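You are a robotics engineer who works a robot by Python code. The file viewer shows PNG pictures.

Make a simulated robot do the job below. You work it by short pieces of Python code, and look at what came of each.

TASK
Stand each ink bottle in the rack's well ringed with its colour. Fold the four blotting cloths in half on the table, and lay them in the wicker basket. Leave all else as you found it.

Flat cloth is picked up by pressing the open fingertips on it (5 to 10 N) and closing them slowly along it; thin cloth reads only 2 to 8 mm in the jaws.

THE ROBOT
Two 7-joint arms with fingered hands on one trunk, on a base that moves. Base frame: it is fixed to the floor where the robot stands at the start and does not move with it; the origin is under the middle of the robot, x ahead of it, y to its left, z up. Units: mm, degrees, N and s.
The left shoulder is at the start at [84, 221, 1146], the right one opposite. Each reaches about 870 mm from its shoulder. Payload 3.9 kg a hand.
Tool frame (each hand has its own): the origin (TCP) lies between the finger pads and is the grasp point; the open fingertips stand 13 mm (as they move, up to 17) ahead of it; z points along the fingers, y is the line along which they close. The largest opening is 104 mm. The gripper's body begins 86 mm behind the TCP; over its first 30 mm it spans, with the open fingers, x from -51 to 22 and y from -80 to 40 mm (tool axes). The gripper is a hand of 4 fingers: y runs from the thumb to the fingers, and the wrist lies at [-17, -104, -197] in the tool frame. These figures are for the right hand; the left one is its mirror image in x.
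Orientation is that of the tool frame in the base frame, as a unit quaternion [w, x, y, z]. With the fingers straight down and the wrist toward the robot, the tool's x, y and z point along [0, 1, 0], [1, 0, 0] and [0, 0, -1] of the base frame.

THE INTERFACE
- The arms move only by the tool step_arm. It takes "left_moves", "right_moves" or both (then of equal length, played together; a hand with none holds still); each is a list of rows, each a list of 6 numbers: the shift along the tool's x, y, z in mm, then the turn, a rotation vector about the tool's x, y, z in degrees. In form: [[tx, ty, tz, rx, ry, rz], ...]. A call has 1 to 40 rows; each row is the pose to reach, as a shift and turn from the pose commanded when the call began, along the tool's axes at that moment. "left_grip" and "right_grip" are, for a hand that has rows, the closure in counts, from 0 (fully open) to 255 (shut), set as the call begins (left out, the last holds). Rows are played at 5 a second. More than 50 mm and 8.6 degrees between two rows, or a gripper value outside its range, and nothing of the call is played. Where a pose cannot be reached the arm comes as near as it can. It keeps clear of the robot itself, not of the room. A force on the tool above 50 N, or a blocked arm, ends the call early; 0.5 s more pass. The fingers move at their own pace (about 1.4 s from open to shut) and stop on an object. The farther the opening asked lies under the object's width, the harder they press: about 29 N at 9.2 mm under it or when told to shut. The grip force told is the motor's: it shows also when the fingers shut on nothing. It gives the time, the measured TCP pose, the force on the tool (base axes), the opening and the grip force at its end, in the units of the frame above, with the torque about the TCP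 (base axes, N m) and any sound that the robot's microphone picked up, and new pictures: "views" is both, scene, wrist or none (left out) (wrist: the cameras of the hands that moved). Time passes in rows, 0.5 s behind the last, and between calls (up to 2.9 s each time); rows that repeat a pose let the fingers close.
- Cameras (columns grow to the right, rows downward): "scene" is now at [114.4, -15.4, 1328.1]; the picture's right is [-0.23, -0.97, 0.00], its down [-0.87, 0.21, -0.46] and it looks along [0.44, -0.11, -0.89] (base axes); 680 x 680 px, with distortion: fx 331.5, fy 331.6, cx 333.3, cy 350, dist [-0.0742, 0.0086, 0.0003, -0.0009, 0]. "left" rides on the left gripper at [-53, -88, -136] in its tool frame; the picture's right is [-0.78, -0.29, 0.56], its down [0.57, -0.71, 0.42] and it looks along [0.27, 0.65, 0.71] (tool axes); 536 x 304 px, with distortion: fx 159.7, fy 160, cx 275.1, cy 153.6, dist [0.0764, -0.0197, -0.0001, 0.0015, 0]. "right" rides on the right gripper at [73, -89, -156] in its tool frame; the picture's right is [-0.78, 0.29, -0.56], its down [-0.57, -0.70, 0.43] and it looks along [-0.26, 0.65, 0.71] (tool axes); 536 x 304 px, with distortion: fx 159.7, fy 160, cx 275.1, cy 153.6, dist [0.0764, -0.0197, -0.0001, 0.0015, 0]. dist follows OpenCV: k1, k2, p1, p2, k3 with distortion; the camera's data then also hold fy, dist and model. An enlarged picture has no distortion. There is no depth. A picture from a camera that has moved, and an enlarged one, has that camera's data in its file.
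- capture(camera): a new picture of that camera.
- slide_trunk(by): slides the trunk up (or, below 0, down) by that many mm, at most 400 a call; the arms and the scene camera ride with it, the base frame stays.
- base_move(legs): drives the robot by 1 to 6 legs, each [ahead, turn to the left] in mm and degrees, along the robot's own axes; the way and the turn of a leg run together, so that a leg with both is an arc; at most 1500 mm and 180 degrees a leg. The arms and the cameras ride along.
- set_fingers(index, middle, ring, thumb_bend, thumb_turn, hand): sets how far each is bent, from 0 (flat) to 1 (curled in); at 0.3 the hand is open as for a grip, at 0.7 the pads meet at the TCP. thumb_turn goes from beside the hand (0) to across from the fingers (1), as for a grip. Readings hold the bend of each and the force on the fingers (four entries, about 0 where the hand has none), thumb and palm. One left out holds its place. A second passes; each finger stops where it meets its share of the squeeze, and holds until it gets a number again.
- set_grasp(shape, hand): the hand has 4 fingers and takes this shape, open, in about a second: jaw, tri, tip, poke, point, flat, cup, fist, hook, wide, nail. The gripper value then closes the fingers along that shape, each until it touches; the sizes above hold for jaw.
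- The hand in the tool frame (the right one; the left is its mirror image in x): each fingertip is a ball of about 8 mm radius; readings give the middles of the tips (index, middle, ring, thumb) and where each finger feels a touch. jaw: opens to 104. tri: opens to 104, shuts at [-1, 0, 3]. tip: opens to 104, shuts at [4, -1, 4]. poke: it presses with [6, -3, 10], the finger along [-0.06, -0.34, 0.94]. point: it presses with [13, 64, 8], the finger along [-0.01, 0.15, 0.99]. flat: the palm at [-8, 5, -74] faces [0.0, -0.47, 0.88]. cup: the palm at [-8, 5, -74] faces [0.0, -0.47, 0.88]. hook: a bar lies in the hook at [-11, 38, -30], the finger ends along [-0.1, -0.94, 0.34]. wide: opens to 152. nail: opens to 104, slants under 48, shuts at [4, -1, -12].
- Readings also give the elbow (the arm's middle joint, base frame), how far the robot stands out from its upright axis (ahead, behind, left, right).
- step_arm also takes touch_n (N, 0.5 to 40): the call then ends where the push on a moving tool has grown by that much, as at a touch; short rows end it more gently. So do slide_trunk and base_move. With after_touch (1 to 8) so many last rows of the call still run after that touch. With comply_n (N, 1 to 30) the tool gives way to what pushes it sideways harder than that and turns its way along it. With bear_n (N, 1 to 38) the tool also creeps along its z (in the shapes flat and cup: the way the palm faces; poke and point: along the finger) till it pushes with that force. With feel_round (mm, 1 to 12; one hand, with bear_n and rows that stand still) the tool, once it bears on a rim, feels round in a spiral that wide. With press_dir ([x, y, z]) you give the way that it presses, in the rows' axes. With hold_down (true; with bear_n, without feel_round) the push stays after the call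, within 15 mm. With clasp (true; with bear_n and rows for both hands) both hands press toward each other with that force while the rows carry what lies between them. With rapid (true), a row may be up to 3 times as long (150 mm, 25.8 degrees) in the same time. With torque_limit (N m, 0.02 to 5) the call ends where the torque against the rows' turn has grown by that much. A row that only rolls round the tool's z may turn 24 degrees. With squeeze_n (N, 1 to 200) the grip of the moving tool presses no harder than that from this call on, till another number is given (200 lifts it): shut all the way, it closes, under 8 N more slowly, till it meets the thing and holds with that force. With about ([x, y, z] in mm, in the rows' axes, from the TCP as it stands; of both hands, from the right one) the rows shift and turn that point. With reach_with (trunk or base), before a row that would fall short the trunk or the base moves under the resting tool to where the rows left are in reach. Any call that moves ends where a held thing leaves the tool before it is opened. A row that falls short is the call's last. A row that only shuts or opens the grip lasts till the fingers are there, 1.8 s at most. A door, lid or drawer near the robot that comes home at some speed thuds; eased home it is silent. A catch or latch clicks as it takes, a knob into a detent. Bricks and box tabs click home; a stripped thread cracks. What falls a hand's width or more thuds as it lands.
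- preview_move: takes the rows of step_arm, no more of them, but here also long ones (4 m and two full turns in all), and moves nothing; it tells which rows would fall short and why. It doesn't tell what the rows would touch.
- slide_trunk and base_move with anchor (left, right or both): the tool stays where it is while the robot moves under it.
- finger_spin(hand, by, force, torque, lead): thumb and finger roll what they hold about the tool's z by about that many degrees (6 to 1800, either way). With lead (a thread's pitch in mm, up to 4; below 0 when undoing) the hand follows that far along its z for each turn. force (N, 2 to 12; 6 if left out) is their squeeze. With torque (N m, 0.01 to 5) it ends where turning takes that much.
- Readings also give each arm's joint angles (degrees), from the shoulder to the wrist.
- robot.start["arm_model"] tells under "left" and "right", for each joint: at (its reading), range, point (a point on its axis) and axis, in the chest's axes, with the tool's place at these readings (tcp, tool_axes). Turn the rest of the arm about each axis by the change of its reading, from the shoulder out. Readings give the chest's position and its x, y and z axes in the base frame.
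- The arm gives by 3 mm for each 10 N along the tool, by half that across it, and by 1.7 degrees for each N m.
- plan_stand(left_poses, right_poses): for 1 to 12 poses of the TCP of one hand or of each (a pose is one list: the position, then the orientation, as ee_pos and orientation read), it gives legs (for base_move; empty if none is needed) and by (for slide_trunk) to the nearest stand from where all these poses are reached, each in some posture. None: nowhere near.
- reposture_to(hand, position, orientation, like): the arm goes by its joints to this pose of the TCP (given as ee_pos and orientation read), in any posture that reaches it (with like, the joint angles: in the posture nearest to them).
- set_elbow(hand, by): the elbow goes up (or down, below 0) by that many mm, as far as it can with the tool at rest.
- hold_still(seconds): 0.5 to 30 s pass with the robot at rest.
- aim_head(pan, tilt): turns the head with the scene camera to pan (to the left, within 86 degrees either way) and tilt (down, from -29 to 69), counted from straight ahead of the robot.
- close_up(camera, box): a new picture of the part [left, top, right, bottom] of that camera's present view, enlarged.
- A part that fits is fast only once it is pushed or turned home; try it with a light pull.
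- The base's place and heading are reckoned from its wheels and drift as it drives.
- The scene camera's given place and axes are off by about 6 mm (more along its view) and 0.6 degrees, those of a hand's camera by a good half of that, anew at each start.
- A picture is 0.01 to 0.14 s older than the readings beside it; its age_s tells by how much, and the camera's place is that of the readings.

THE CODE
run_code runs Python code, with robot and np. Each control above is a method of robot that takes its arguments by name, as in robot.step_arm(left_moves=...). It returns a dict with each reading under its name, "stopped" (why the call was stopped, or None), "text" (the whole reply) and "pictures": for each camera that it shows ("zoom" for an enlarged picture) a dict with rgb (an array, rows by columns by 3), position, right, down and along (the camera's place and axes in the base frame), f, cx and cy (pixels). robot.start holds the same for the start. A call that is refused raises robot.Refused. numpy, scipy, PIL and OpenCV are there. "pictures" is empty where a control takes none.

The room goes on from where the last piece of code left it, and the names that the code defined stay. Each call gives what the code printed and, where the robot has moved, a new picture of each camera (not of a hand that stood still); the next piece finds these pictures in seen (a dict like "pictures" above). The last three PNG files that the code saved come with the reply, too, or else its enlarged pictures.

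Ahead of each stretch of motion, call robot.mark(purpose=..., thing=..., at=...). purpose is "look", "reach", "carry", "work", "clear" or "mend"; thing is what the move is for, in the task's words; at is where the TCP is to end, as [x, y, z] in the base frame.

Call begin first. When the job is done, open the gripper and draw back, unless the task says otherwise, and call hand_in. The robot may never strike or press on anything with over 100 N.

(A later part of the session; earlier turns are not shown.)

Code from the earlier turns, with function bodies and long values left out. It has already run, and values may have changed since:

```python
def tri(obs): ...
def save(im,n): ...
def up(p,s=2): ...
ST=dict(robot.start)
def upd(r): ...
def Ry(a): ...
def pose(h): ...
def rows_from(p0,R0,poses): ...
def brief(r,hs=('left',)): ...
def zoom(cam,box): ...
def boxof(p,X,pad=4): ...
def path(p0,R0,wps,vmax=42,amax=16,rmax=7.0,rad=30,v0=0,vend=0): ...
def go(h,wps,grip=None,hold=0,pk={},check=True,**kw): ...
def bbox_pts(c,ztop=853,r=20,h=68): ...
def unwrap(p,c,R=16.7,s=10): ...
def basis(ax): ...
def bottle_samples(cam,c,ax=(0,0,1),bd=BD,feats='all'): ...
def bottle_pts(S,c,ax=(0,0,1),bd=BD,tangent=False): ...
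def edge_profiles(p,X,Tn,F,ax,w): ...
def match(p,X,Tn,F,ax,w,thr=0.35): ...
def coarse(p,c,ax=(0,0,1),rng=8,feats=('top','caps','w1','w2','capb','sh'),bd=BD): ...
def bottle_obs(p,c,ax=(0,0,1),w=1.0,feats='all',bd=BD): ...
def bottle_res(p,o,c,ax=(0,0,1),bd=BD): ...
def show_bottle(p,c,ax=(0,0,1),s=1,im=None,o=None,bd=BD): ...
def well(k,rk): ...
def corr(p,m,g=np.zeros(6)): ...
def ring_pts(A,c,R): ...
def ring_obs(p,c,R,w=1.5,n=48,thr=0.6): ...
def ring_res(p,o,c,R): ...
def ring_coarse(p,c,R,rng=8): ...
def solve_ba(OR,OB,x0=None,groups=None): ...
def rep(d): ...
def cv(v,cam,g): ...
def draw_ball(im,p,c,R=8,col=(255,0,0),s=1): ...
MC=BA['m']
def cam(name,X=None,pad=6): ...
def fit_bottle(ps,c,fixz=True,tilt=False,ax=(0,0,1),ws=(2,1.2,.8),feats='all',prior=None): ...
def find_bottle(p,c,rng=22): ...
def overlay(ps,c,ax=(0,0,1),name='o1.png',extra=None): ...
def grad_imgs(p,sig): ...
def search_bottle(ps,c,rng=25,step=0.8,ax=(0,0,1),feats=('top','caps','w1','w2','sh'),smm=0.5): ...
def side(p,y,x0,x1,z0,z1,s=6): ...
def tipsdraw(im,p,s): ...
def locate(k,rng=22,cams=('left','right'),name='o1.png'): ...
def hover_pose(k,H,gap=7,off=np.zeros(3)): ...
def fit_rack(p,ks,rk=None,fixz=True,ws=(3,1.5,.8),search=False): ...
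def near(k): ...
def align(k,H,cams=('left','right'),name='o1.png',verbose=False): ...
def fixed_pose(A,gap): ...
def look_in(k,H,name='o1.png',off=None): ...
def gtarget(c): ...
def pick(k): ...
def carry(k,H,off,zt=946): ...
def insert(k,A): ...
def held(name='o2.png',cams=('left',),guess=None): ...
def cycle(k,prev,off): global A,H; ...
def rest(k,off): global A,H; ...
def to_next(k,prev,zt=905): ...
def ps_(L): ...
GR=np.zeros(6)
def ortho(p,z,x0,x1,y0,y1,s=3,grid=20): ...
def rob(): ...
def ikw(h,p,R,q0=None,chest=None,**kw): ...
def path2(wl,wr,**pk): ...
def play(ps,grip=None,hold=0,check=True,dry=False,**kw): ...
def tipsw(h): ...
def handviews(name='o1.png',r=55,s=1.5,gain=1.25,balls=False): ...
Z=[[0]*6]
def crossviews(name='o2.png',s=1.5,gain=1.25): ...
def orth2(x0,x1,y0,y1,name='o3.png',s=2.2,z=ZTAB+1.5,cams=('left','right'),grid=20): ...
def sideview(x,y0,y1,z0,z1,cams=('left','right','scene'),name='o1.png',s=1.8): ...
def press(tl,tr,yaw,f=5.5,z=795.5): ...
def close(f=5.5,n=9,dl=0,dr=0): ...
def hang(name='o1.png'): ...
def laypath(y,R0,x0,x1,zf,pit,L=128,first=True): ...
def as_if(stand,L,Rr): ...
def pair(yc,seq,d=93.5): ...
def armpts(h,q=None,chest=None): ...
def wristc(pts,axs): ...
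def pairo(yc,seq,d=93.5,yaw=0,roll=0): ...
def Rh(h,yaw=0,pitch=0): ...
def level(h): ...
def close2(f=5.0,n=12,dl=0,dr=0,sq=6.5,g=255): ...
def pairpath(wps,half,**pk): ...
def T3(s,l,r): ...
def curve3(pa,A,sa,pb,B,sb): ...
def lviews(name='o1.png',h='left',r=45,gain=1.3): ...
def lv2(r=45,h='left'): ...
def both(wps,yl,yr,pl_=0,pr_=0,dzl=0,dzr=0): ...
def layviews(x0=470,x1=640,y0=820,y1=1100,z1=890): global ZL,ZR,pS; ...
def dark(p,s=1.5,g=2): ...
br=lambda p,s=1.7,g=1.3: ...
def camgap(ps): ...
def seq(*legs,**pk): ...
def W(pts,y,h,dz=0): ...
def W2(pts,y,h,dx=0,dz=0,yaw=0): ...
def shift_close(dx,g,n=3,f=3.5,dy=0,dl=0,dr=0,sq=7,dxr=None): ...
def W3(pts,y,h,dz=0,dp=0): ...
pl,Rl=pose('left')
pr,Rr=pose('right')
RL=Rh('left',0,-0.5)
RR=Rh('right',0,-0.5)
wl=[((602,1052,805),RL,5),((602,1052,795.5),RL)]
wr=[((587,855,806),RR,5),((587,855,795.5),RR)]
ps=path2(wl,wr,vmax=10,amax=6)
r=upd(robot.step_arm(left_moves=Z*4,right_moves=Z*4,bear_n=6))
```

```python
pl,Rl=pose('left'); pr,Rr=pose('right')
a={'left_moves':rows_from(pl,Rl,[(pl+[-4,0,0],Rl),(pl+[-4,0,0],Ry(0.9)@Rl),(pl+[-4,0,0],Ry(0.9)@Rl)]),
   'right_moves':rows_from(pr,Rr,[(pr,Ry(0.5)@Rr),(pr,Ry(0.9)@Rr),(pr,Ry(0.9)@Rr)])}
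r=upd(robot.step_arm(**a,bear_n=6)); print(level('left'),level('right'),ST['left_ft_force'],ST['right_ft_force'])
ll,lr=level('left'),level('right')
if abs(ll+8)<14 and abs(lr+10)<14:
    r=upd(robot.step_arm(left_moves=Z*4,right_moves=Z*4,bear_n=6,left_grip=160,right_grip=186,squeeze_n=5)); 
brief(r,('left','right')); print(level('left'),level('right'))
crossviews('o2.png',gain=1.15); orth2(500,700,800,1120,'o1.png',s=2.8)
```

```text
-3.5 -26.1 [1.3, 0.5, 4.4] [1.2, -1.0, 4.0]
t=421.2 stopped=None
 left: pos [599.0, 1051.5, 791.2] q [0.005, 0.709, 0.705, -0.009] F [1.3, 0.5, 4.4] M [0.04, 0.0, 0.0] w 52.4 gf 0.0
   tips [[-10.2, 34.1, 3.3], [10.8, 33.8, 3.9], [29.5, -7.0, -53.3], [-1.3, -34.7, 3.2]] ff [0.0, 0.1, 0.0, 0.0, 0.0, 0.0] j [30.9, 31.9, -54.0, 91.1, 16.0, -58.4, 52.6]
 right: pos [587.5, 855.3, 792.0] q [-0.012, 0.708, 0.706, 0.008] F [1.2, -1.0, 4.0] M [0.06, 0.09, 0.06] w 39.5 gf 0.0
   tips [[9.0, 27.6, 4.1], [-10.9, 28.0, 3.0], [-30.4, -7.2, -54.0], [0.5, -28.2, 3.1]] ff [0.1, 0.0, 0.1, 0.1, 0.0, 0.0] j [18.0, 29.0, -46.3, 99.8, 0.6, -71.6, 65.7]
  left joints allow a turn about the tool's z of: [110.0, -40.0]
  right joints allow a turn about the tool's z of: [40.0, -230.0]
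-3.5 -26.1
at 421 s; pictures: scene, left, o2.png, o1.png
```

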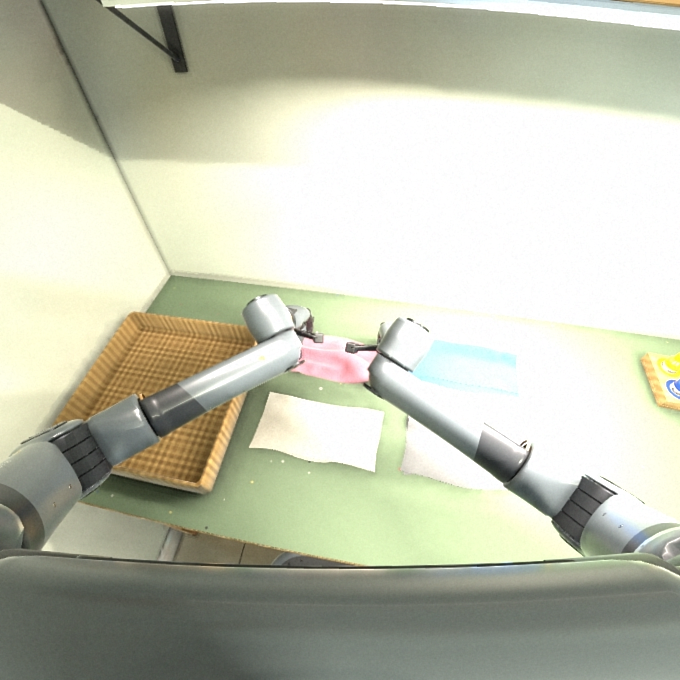

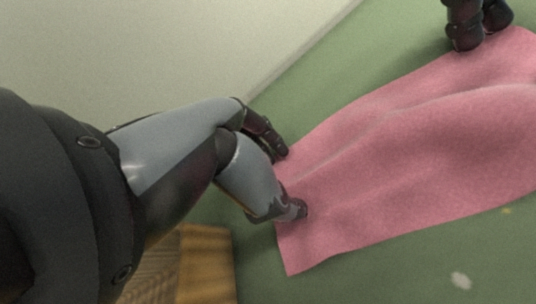

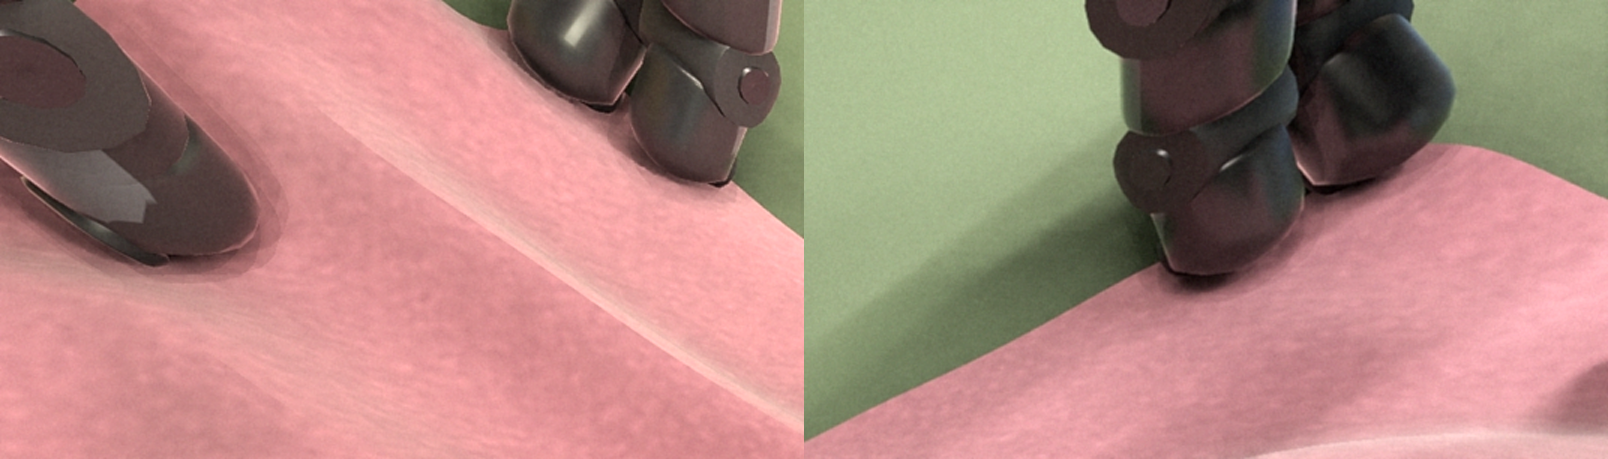

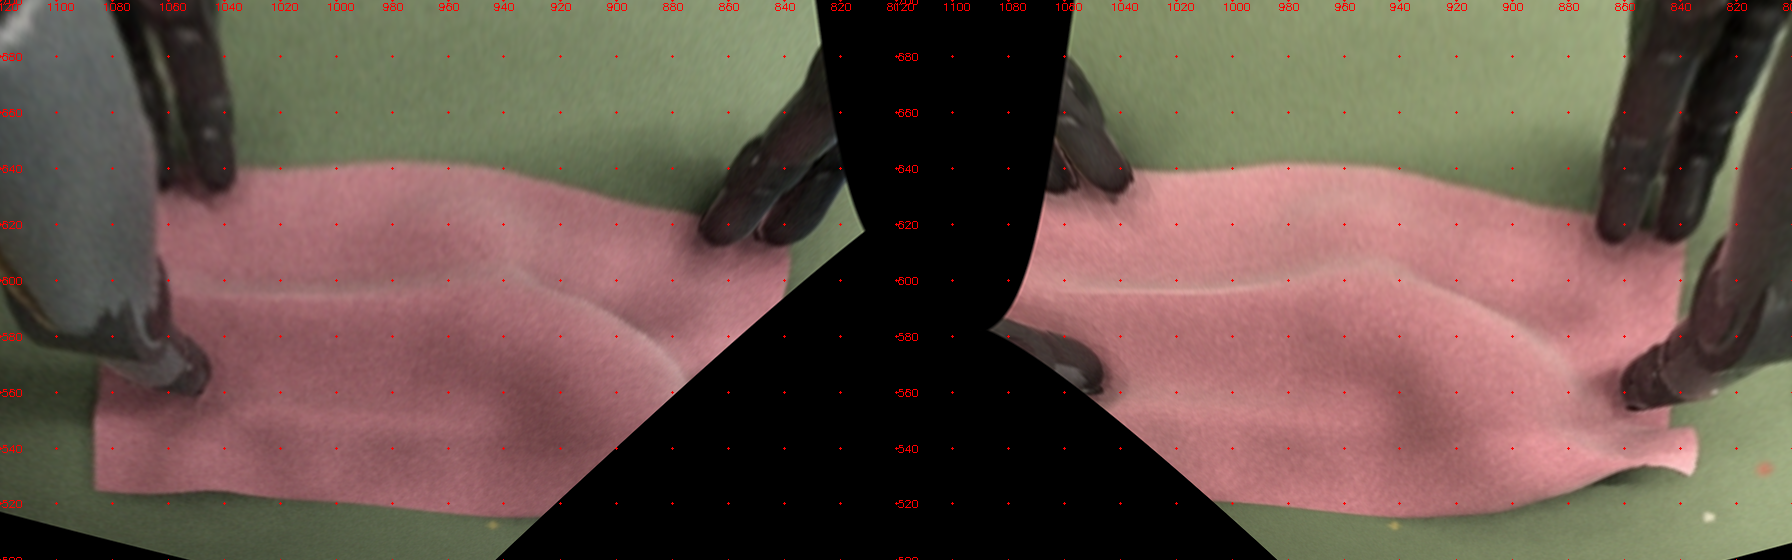

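```python
r=upd(robot.step_arm(left_moves=Z*5,right_moves=Z*5,bear_n=6,left_grip=165,right_grip=188,squeeze_n=5)); 
brief(r,('left','right')); print(level('left'),level('right'))
crossviews('o2.png',gain=1.15); orth2(500,700,800,1120,'o1.png',s=2.8)
```

```text
t=423.1 stopped=None
 left: pos [598.4, 1051.2, 791.3] q [0.007, 0.709, 0.705, -0.009] F [0.1, -0.6, 5.7] M [0.0, 0.0, 0.01] w 32.6 gf 1.5
   tips [[-8.7, 22.0, 4.2], [10.6, 22.2, 2.7], [30.4, -5.9, -59.7], [-0.2, -24.5, 1.8]] ff [0.0, 0.0, 0.0, 0.0, 0.0, 0.0] j [30.8, 31.8, -54.0, 91.0, 15.9, -58.2, 52.6]
 right: pos [587.0, 855.9, 791.5] q [-0.011, 0.708, 0.706, 0.009] F [0.0, -0.8, 6.3] M [0.08, 0.1, 0.05] w 25.4 gf 1.0
   tips [[7.6, 18.2, 3.1], [-10.6, 19.0, 2.5], [-29.9, -7.2, -56.9], [-0.4, -20.7, 1.3]] ff [0.1, 0.1, 0.1, 0.0, 0.1, 0.1] j [18.0, 28.9, -46.4, 99.6, 0.4, -71.5, 65.9]
  left_mean force: [-0.38, -0.46, 5.62]
  right_mean force: [-0.81, -0.44, 5.74]
  left joints allow a turn about the tool's z of: [110.0, -40.0]
  right joints allow a turn about the tool's z of: [40.0, -230.0]
-0.2 -15.9
at 423 s; pictures: scene, right, left, o2.png, o1.png
```

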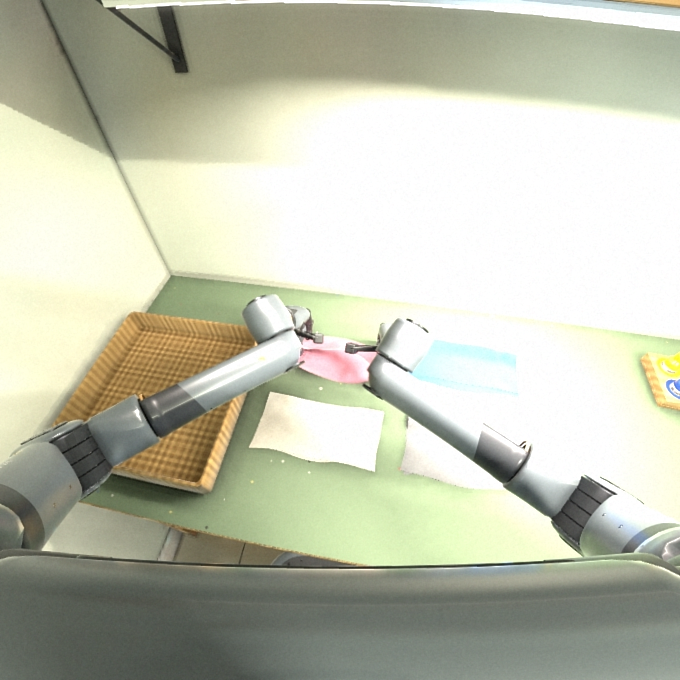

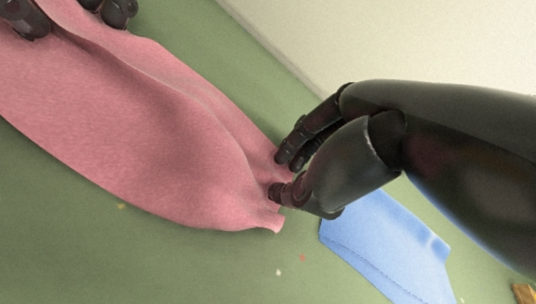

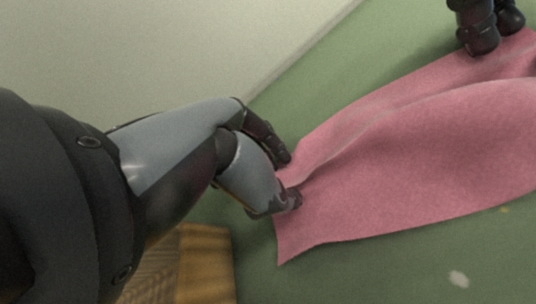

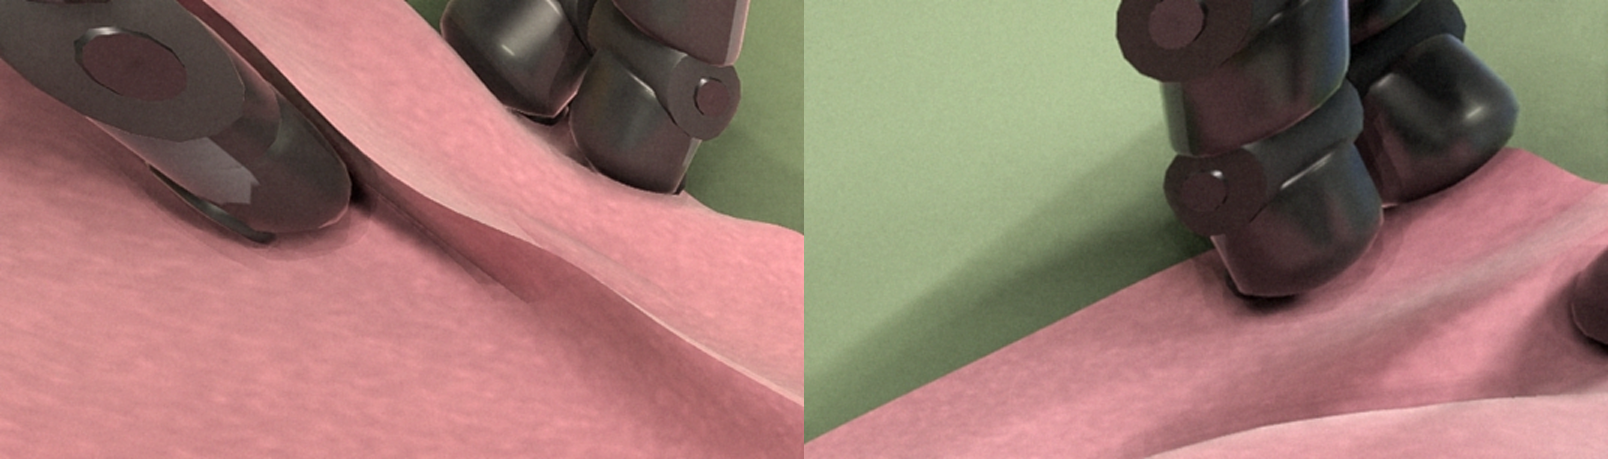

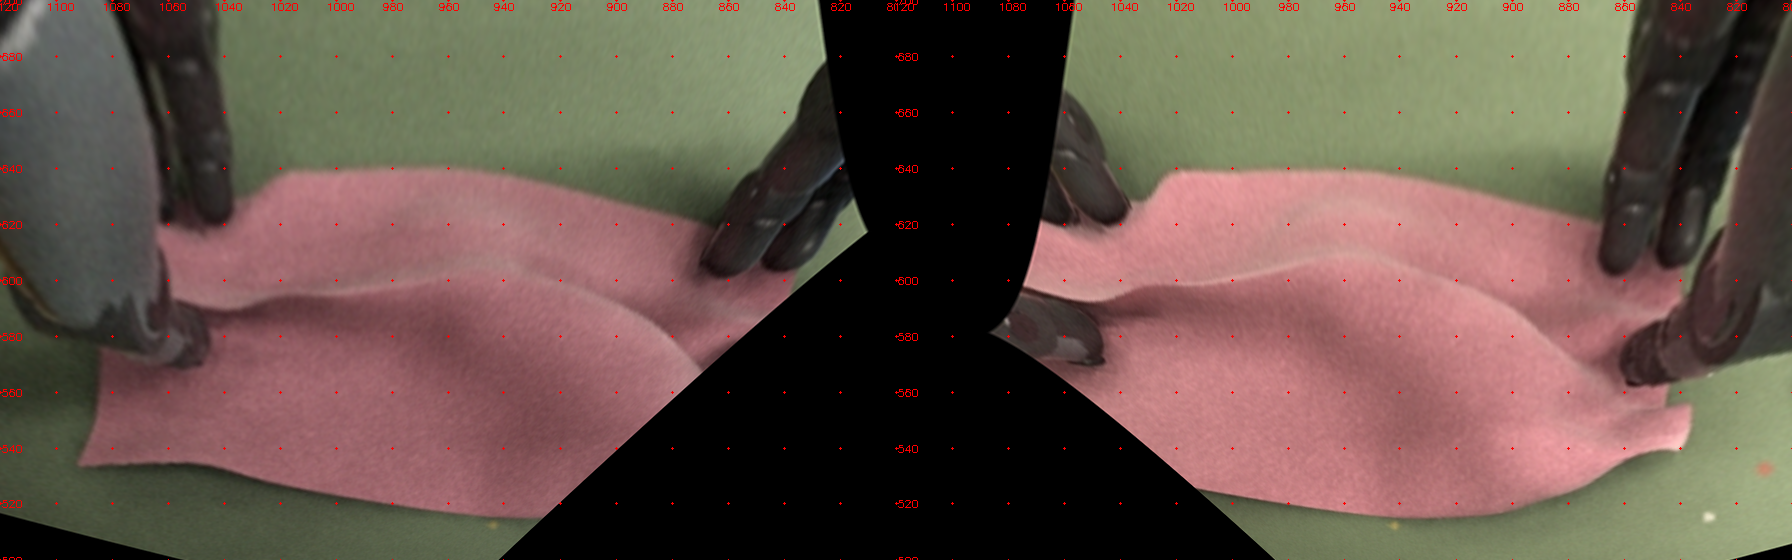

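```python
XL=np.array([(x,y,z) for x in (560,650) for y in (1010,1100) for z in (779,800)],float)
XR=np.array([(x,y,z) for x in (530,630) for y in (825,895) for z in (779,800)],float)
rL=cam('right',XL,0); lR=cam('left',XR,0); lL=cam('left',XL,0); rR=cam('right',XR,0)
save(np.hstack([br(rL,1.6,1.3),br(lL,1.6,1.3)]),'o1.png'); save(np.hstack([br(lR,1.6,1.2),br(rR,1.6,1.2)]),'o2.png')
```

```text
at 423 s; pictures: o1.png, o2.png
```

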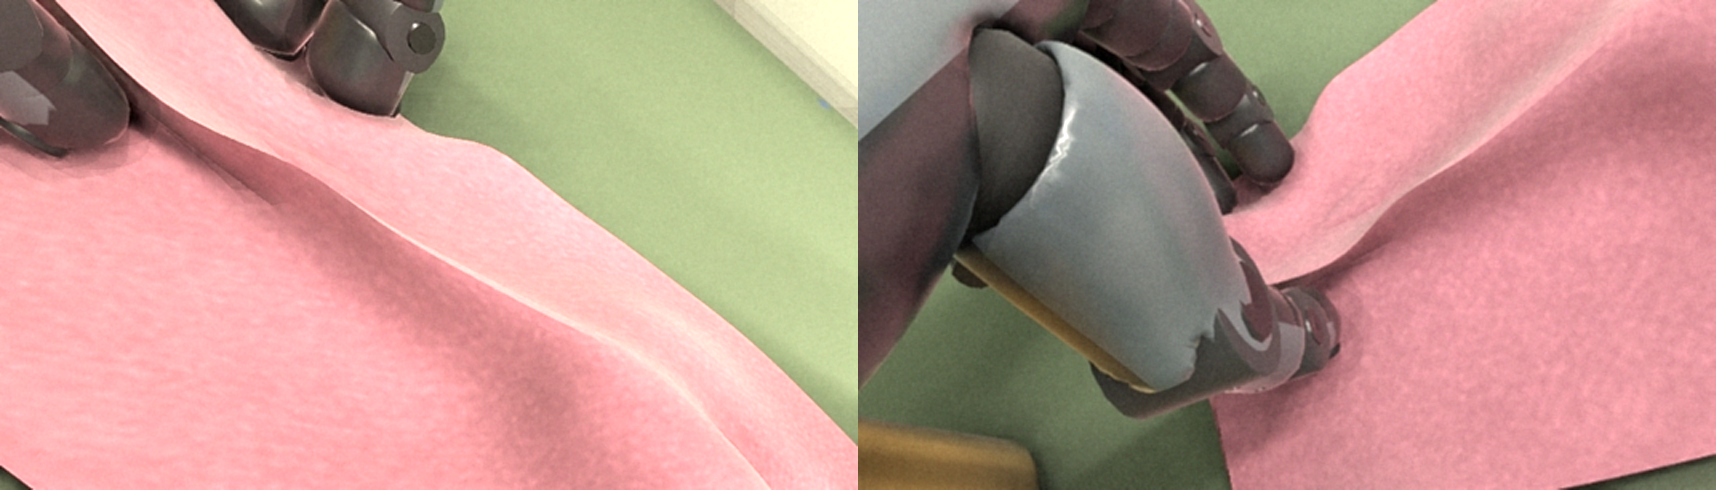

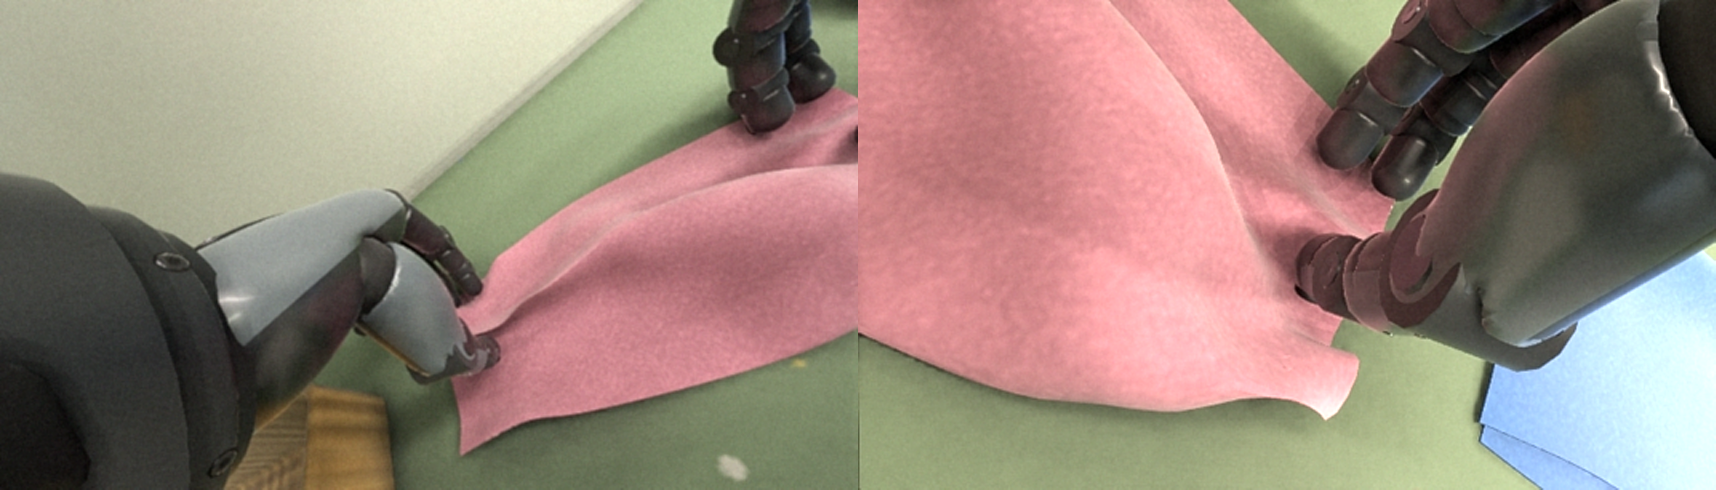

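```python
r=close2(6.0,6,-0.8,-0.3,7); print(level('left'),level('right'))
r=close2(4.0,2,0,0,20)
crossviews('o2.png',gain=1.15); orth2(500,700,800,1120,'o1.png',s=2.8)
```

```text
t=424.9 stopped=None
 left: pos [599.0, 1051.6, 790.6] q [0.011, 0.71, 0.705, -0.004] F [0.7, -0.6, 6.0] M [0.01, -0.08, 0.02] w 16.0 gf 6.9
   tips [[-8.0, 11.9, 2.5], [11.2, 11.1, 3.1], [30.3, -4.0, -64.0], [0.3, -11.4, 0.8]] ff [0.0, 0.0, 0.0, 0.1, 0.1, 0.1] j [30.3, 31.9, -54.0, 91.1, 14.8, -57.4, 53.0]
 right: pos [587.6, 856.3, 791.1] q [-0.01, 0.708, 0.706, 0.011] F [2.4, 0.0, 6.5] M [0.12, -0.05, 0.03] w 11.4 gf 7.0
   tips [[7.4, 9.5, 3.2], [-11.2, 11.6, 2.7], [-29.1, -5.0, -63.5], [1.8, -8.9, 0.7]] ff [0.0, 0.0, 0.1, 0.0, 0.1, 0.1] j [17.9, 28.8, -46.4, 99.5, 0.0, -71.2, 66.0]
  left_mean force: [0.12, -0.5, 5.58]
  right_mean force: [1.2, -0.09, 5.51]
  left joints allow a turn about the tool's z of: [110.0, -40.0]
  right joints allow a turn about the tool's z of: [40.0, -230.0]
11.9 3.3
t=425.9 stopped=None
 left: pos [598.0, 1050.9, 791.0] q [0.011, 0.709, 0.705, -0.005] F [0.6, -0.5, 5.1] M [-0.01, 0.0, 0.02] w 6.8 gf 20.1
   tips [[-8.0, 8.5, 3.5], [11.6, 8.0, 1.6], [30.3, -4.0, -64.0], [-0.6, -8.0, 1.5]] ff [0.0, 0.0, 0.0, 0.1, 0.0, 0.1] j [30.3, 31.8, -54.0, 91.3, 14.8, -57.7, 53.0]
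 right: pos [586.6, 856.5, 792.0] q [-0.011, 0.708, 0.706, 0.01] F [-0.1, 0.9, 6.0] M [0.12, 0.04, 0.05] w 7.9 gf 20.1
   tips [[7.3, 8.7, 3.0], [-10.8, 9.0, 1.8], [-29.1, -5.0, -63.5], [0.5, -8.1, 1.5]] ff [0.1, 0.1, 0.0, 0.1, 0.0, 0.0] j [17.9, 28.9, -46.3, 99.7, 0.3, -71.4, 65.9]
  left_mean force: [0.64, -0.45, 4.71]
  right_mean force: [0.27, 0.58, 6.07]
  left joints allow a turn about the tool's z of: [110.0, -40.0]
  right joints allow a turn about the tool's z of: [40.0, -230.0]
at 426 s; pictures: scene, right, left, o2.png, o1.png
```

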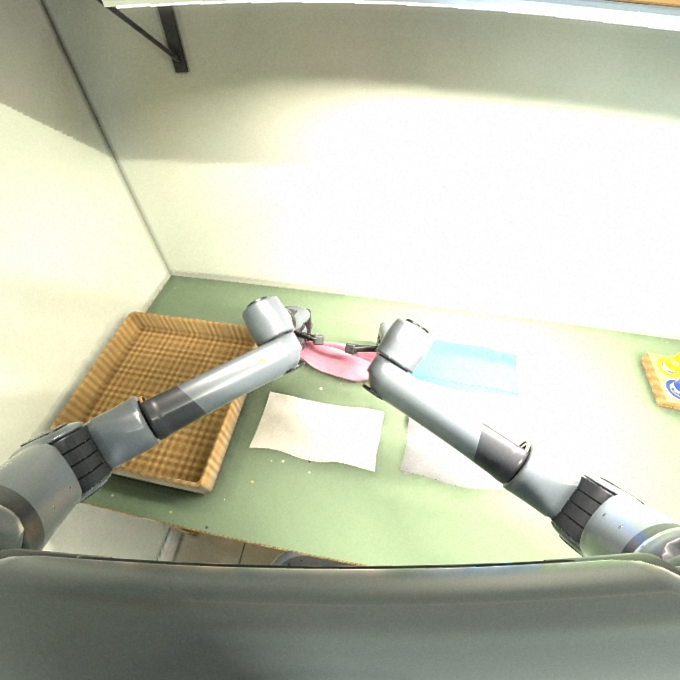

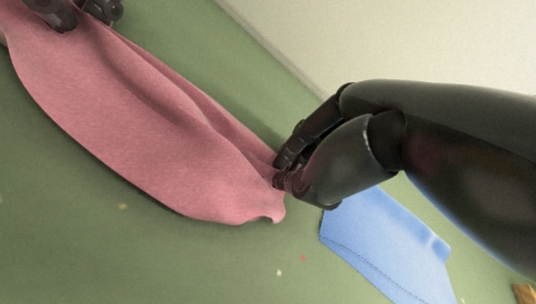

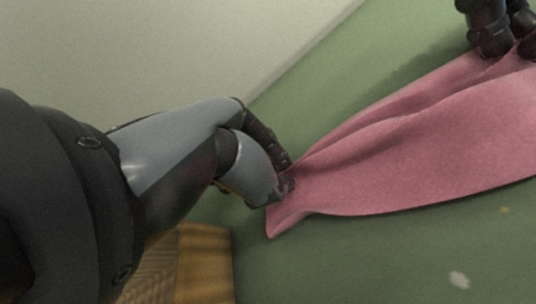

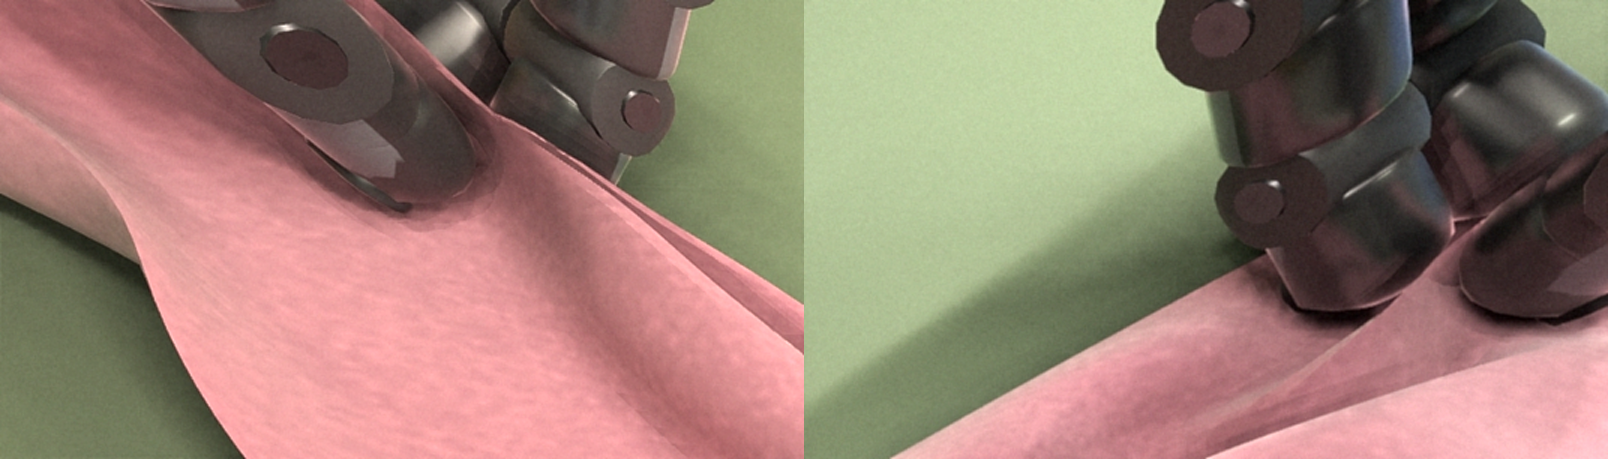

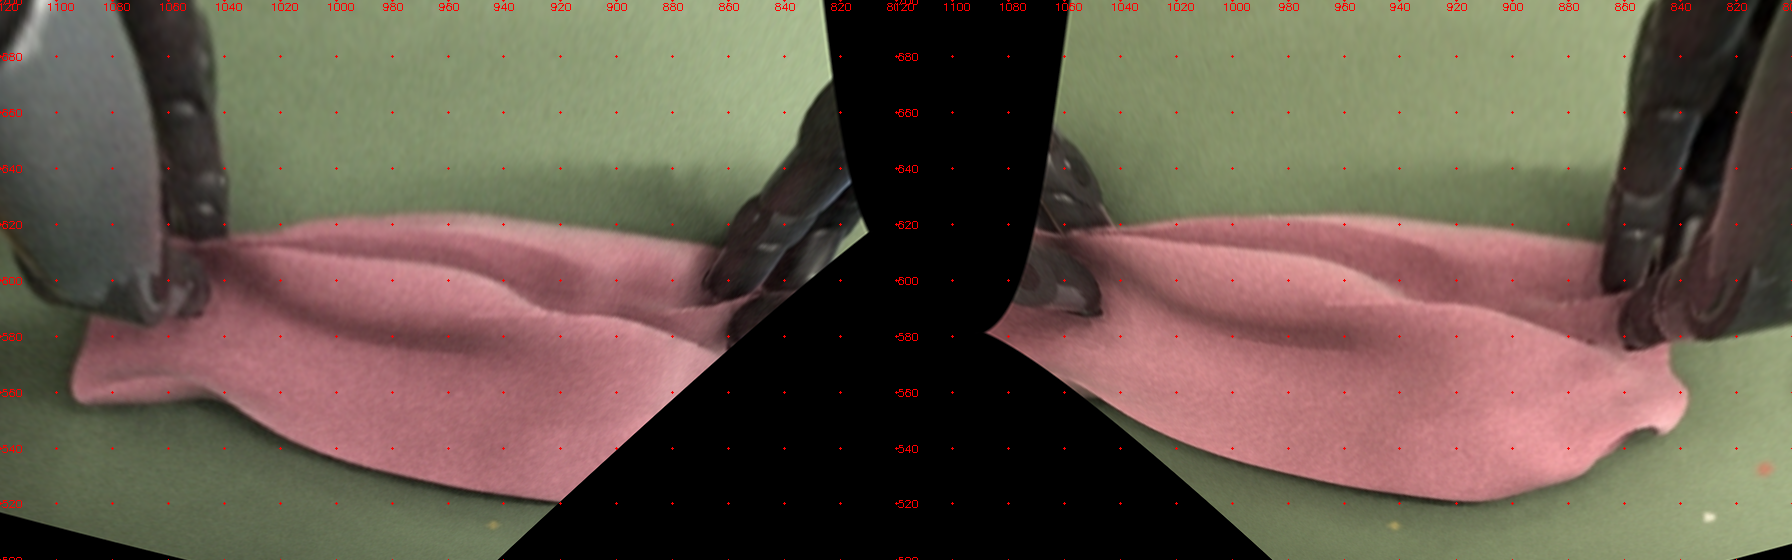

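```python
robot.mark(purpose='mend',thing='pink blotting cloth',at=[598.,1050.,836.])
ps=path2([((598,1050,836),Rh('left',0,0))],[((588,858,837),Rh('right',0,0))],vmax=9,amax=4)
r=play(ps); brief(r,('left','right'))
crossviews('o3.png',gain=1.15)
zl=zoom('left',[240,20,535,290]); zr=zoom('right',[0,20,310,300])
save(np.clip(up(zl,2.5)*1.35,0,255).astype(np.uint8),'o1.png'); save(np.clip(up(zr,2.5)*1.3,0,255).astype(np.uint8),'o2.png')
```

```text
t=427.9 stopped=None
 left: pos [598.0, 1050.8, 833.0] q [0.006, 0.706, 0.708, -0.01] F [0.0, -0.4, -0.3] M [0.02, 0.0, 0.01] w 2.9 gf 20.2
   tips [[-7.0, 8.0, 4.0], [10.6, 7.5, 2.6], [30.3, -4.0, -64.0], [-0.1, -9.1, 2.1]] ff [0.0, 0.1, 0.1, 0.0, 0.0, 0.0] j [31.9, 33.6, -51.5, 97.2, 18.3, -64.4, 52.0]
 right: pos [588.9, 857.2, 833.0] q [-0.012, 0.708, 0.706, 0.007] F [0.2, -0.2, 0.0] M [0.08, 0.03, 0.03] w 1.6 gf 19.8
   tips [[7.7, 5.8, 3.1], [-11.1, 4.9, 2.2], [-29.1, -5.0, -63.5], [0.1, -3.2, 0.8]] ff [0.1, 0.0, 0.0, 0.0, 0.0, 0.0] j [19.3, 29.4, -43.8, 105.1, 3.0, -77.7, 63.5]
  left joints allow a turn about the tool's z of: [120.0, -30.0]
  right joints allow a turn about the tool's z of: [40.0, -230.0]
at 428 s; pictures: scene, right, left, o3.png, o1.png, o2.png
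```

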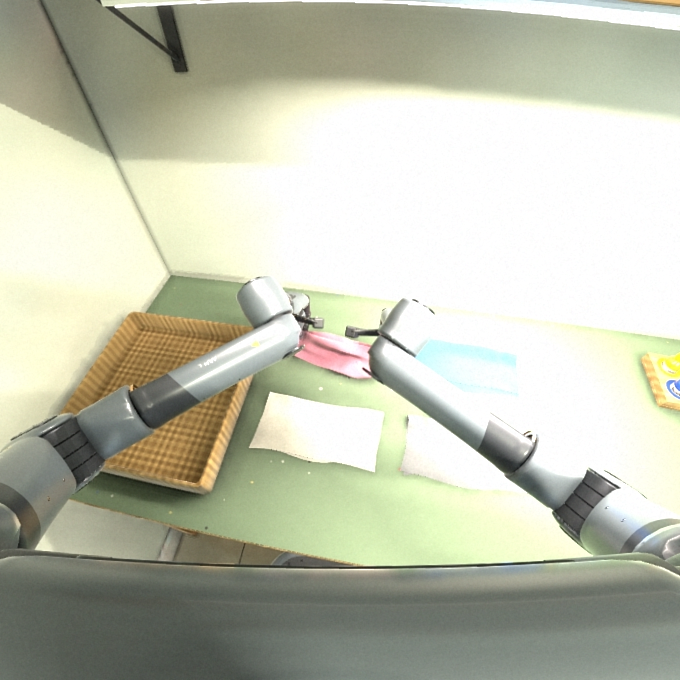

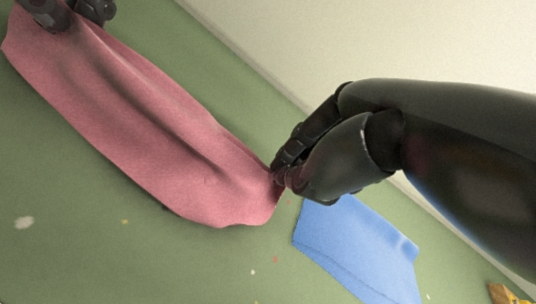

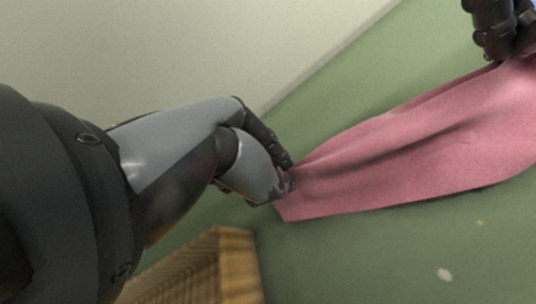

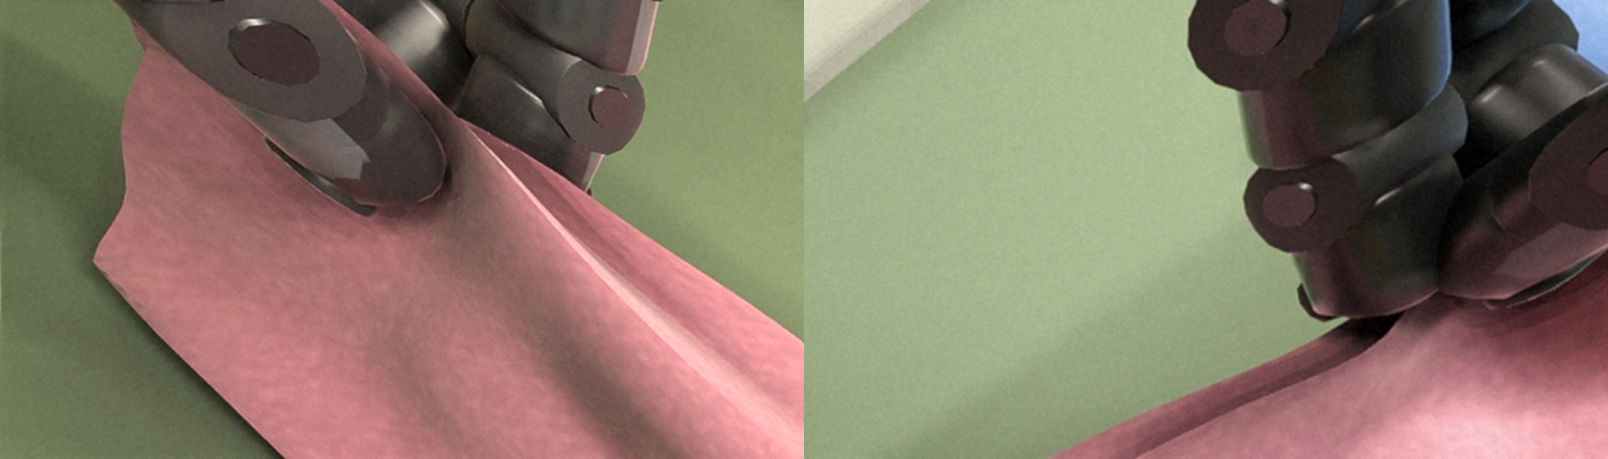

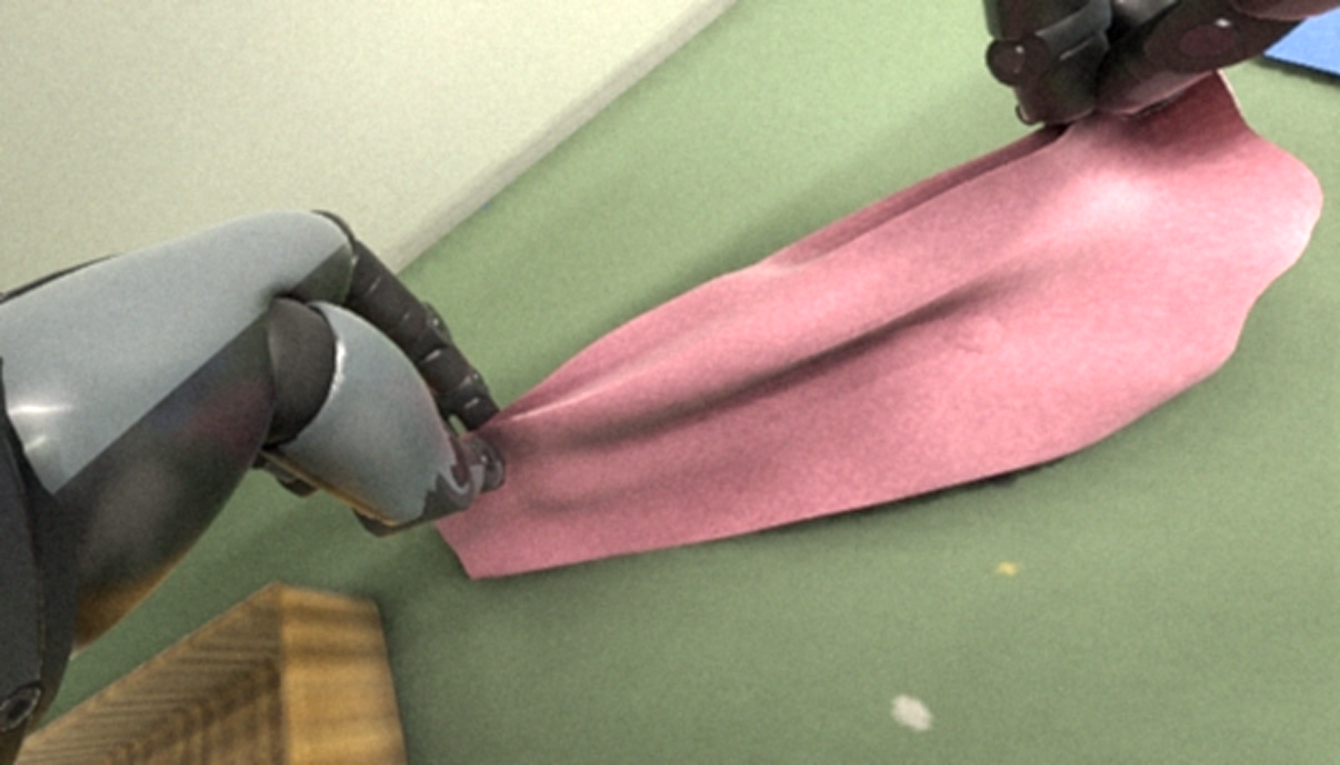

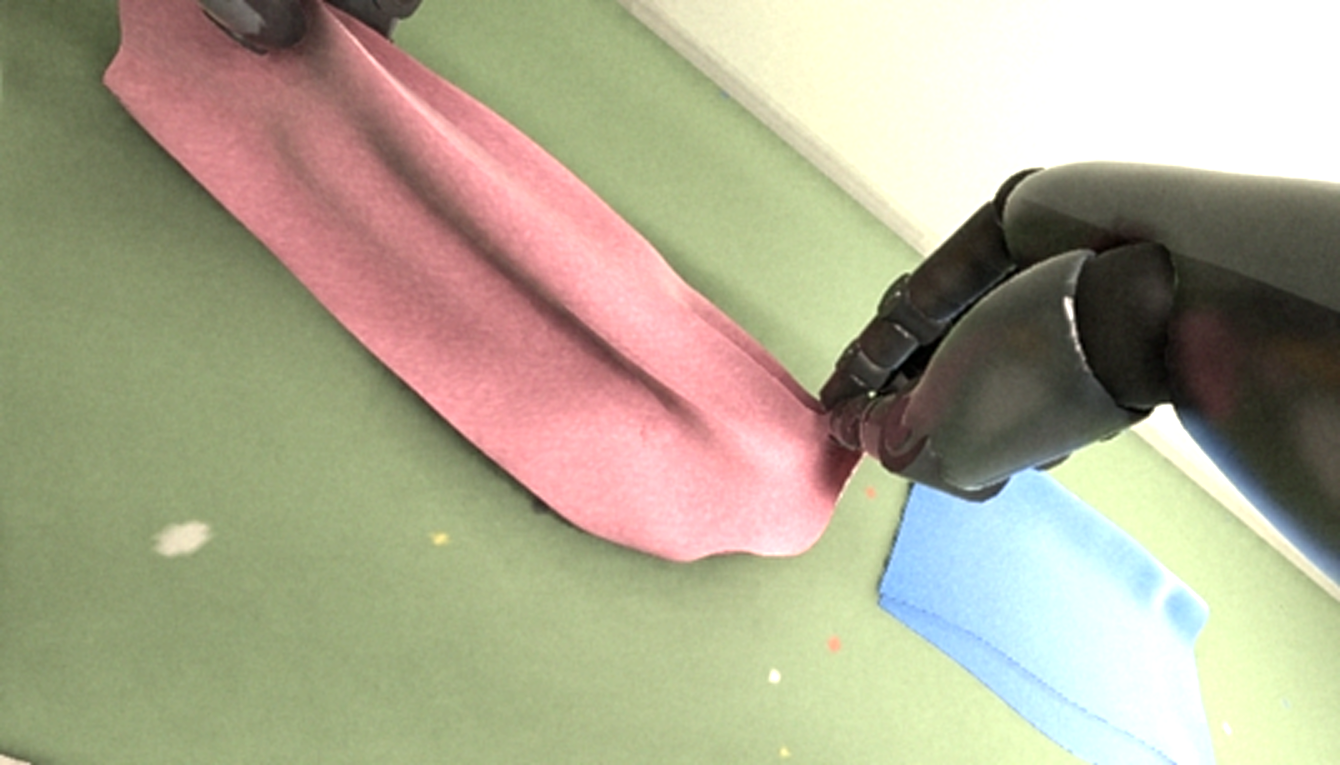

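```python
ZL=corr(zl,MC['left']); ZR=corr(zr,MC['right'],GR)
print('crease L',tri([(ZL,474/2.5,577/2.5),(ZR,105/2.5,78/2.5)]))
print('crease R bump',tri([(ZL,1236/2.5,350/2.5),(ZR,688/2.5,560/2.5)]))
print('crease R end',tri([(ZL,1320/2.5,200/2.5),(ZR,800/2.5,553/2.5)]))
print('R edge by thumb',tri([(ZL,1220/2.5,72/2.5),(ZR,863/2.5,455/2.5)]))
X=np.array([(x,y,z) for x in (520,650) for y in (820,1100) for z in (780,840)],float)
pS=cam('scene',X,2); save(dark(pS,1.5,1.5),'o3.png')
XR=np.array([(x,y,z) for x in (560,620) for y in (830,885) for z in (800,840)],float)
rR=cam('right',XR,0); lR=corr(zoom('left',[440,10,535,100]),MC['left'])
save(np.hstack([br(rR,1.6,1.5)]),'o1.png'); save(br(lR,2,1.5),'o2.png')
```

```text
crease L (array([ 575.19, 1087.56,  785.27]), [0.5, 0.5])
crease R bump (array([532.69, 878.24, 793.03]), [0.1, 0.1])
crease R end (array([551.46, 842.54, 796.71]), [0.9, 0.9])
R edge by thumb (array([580.67, 846.23, 825.78]), [1.4, 1.4])
at 428 s; pictures: o3.png, o1.png, o2.png
```

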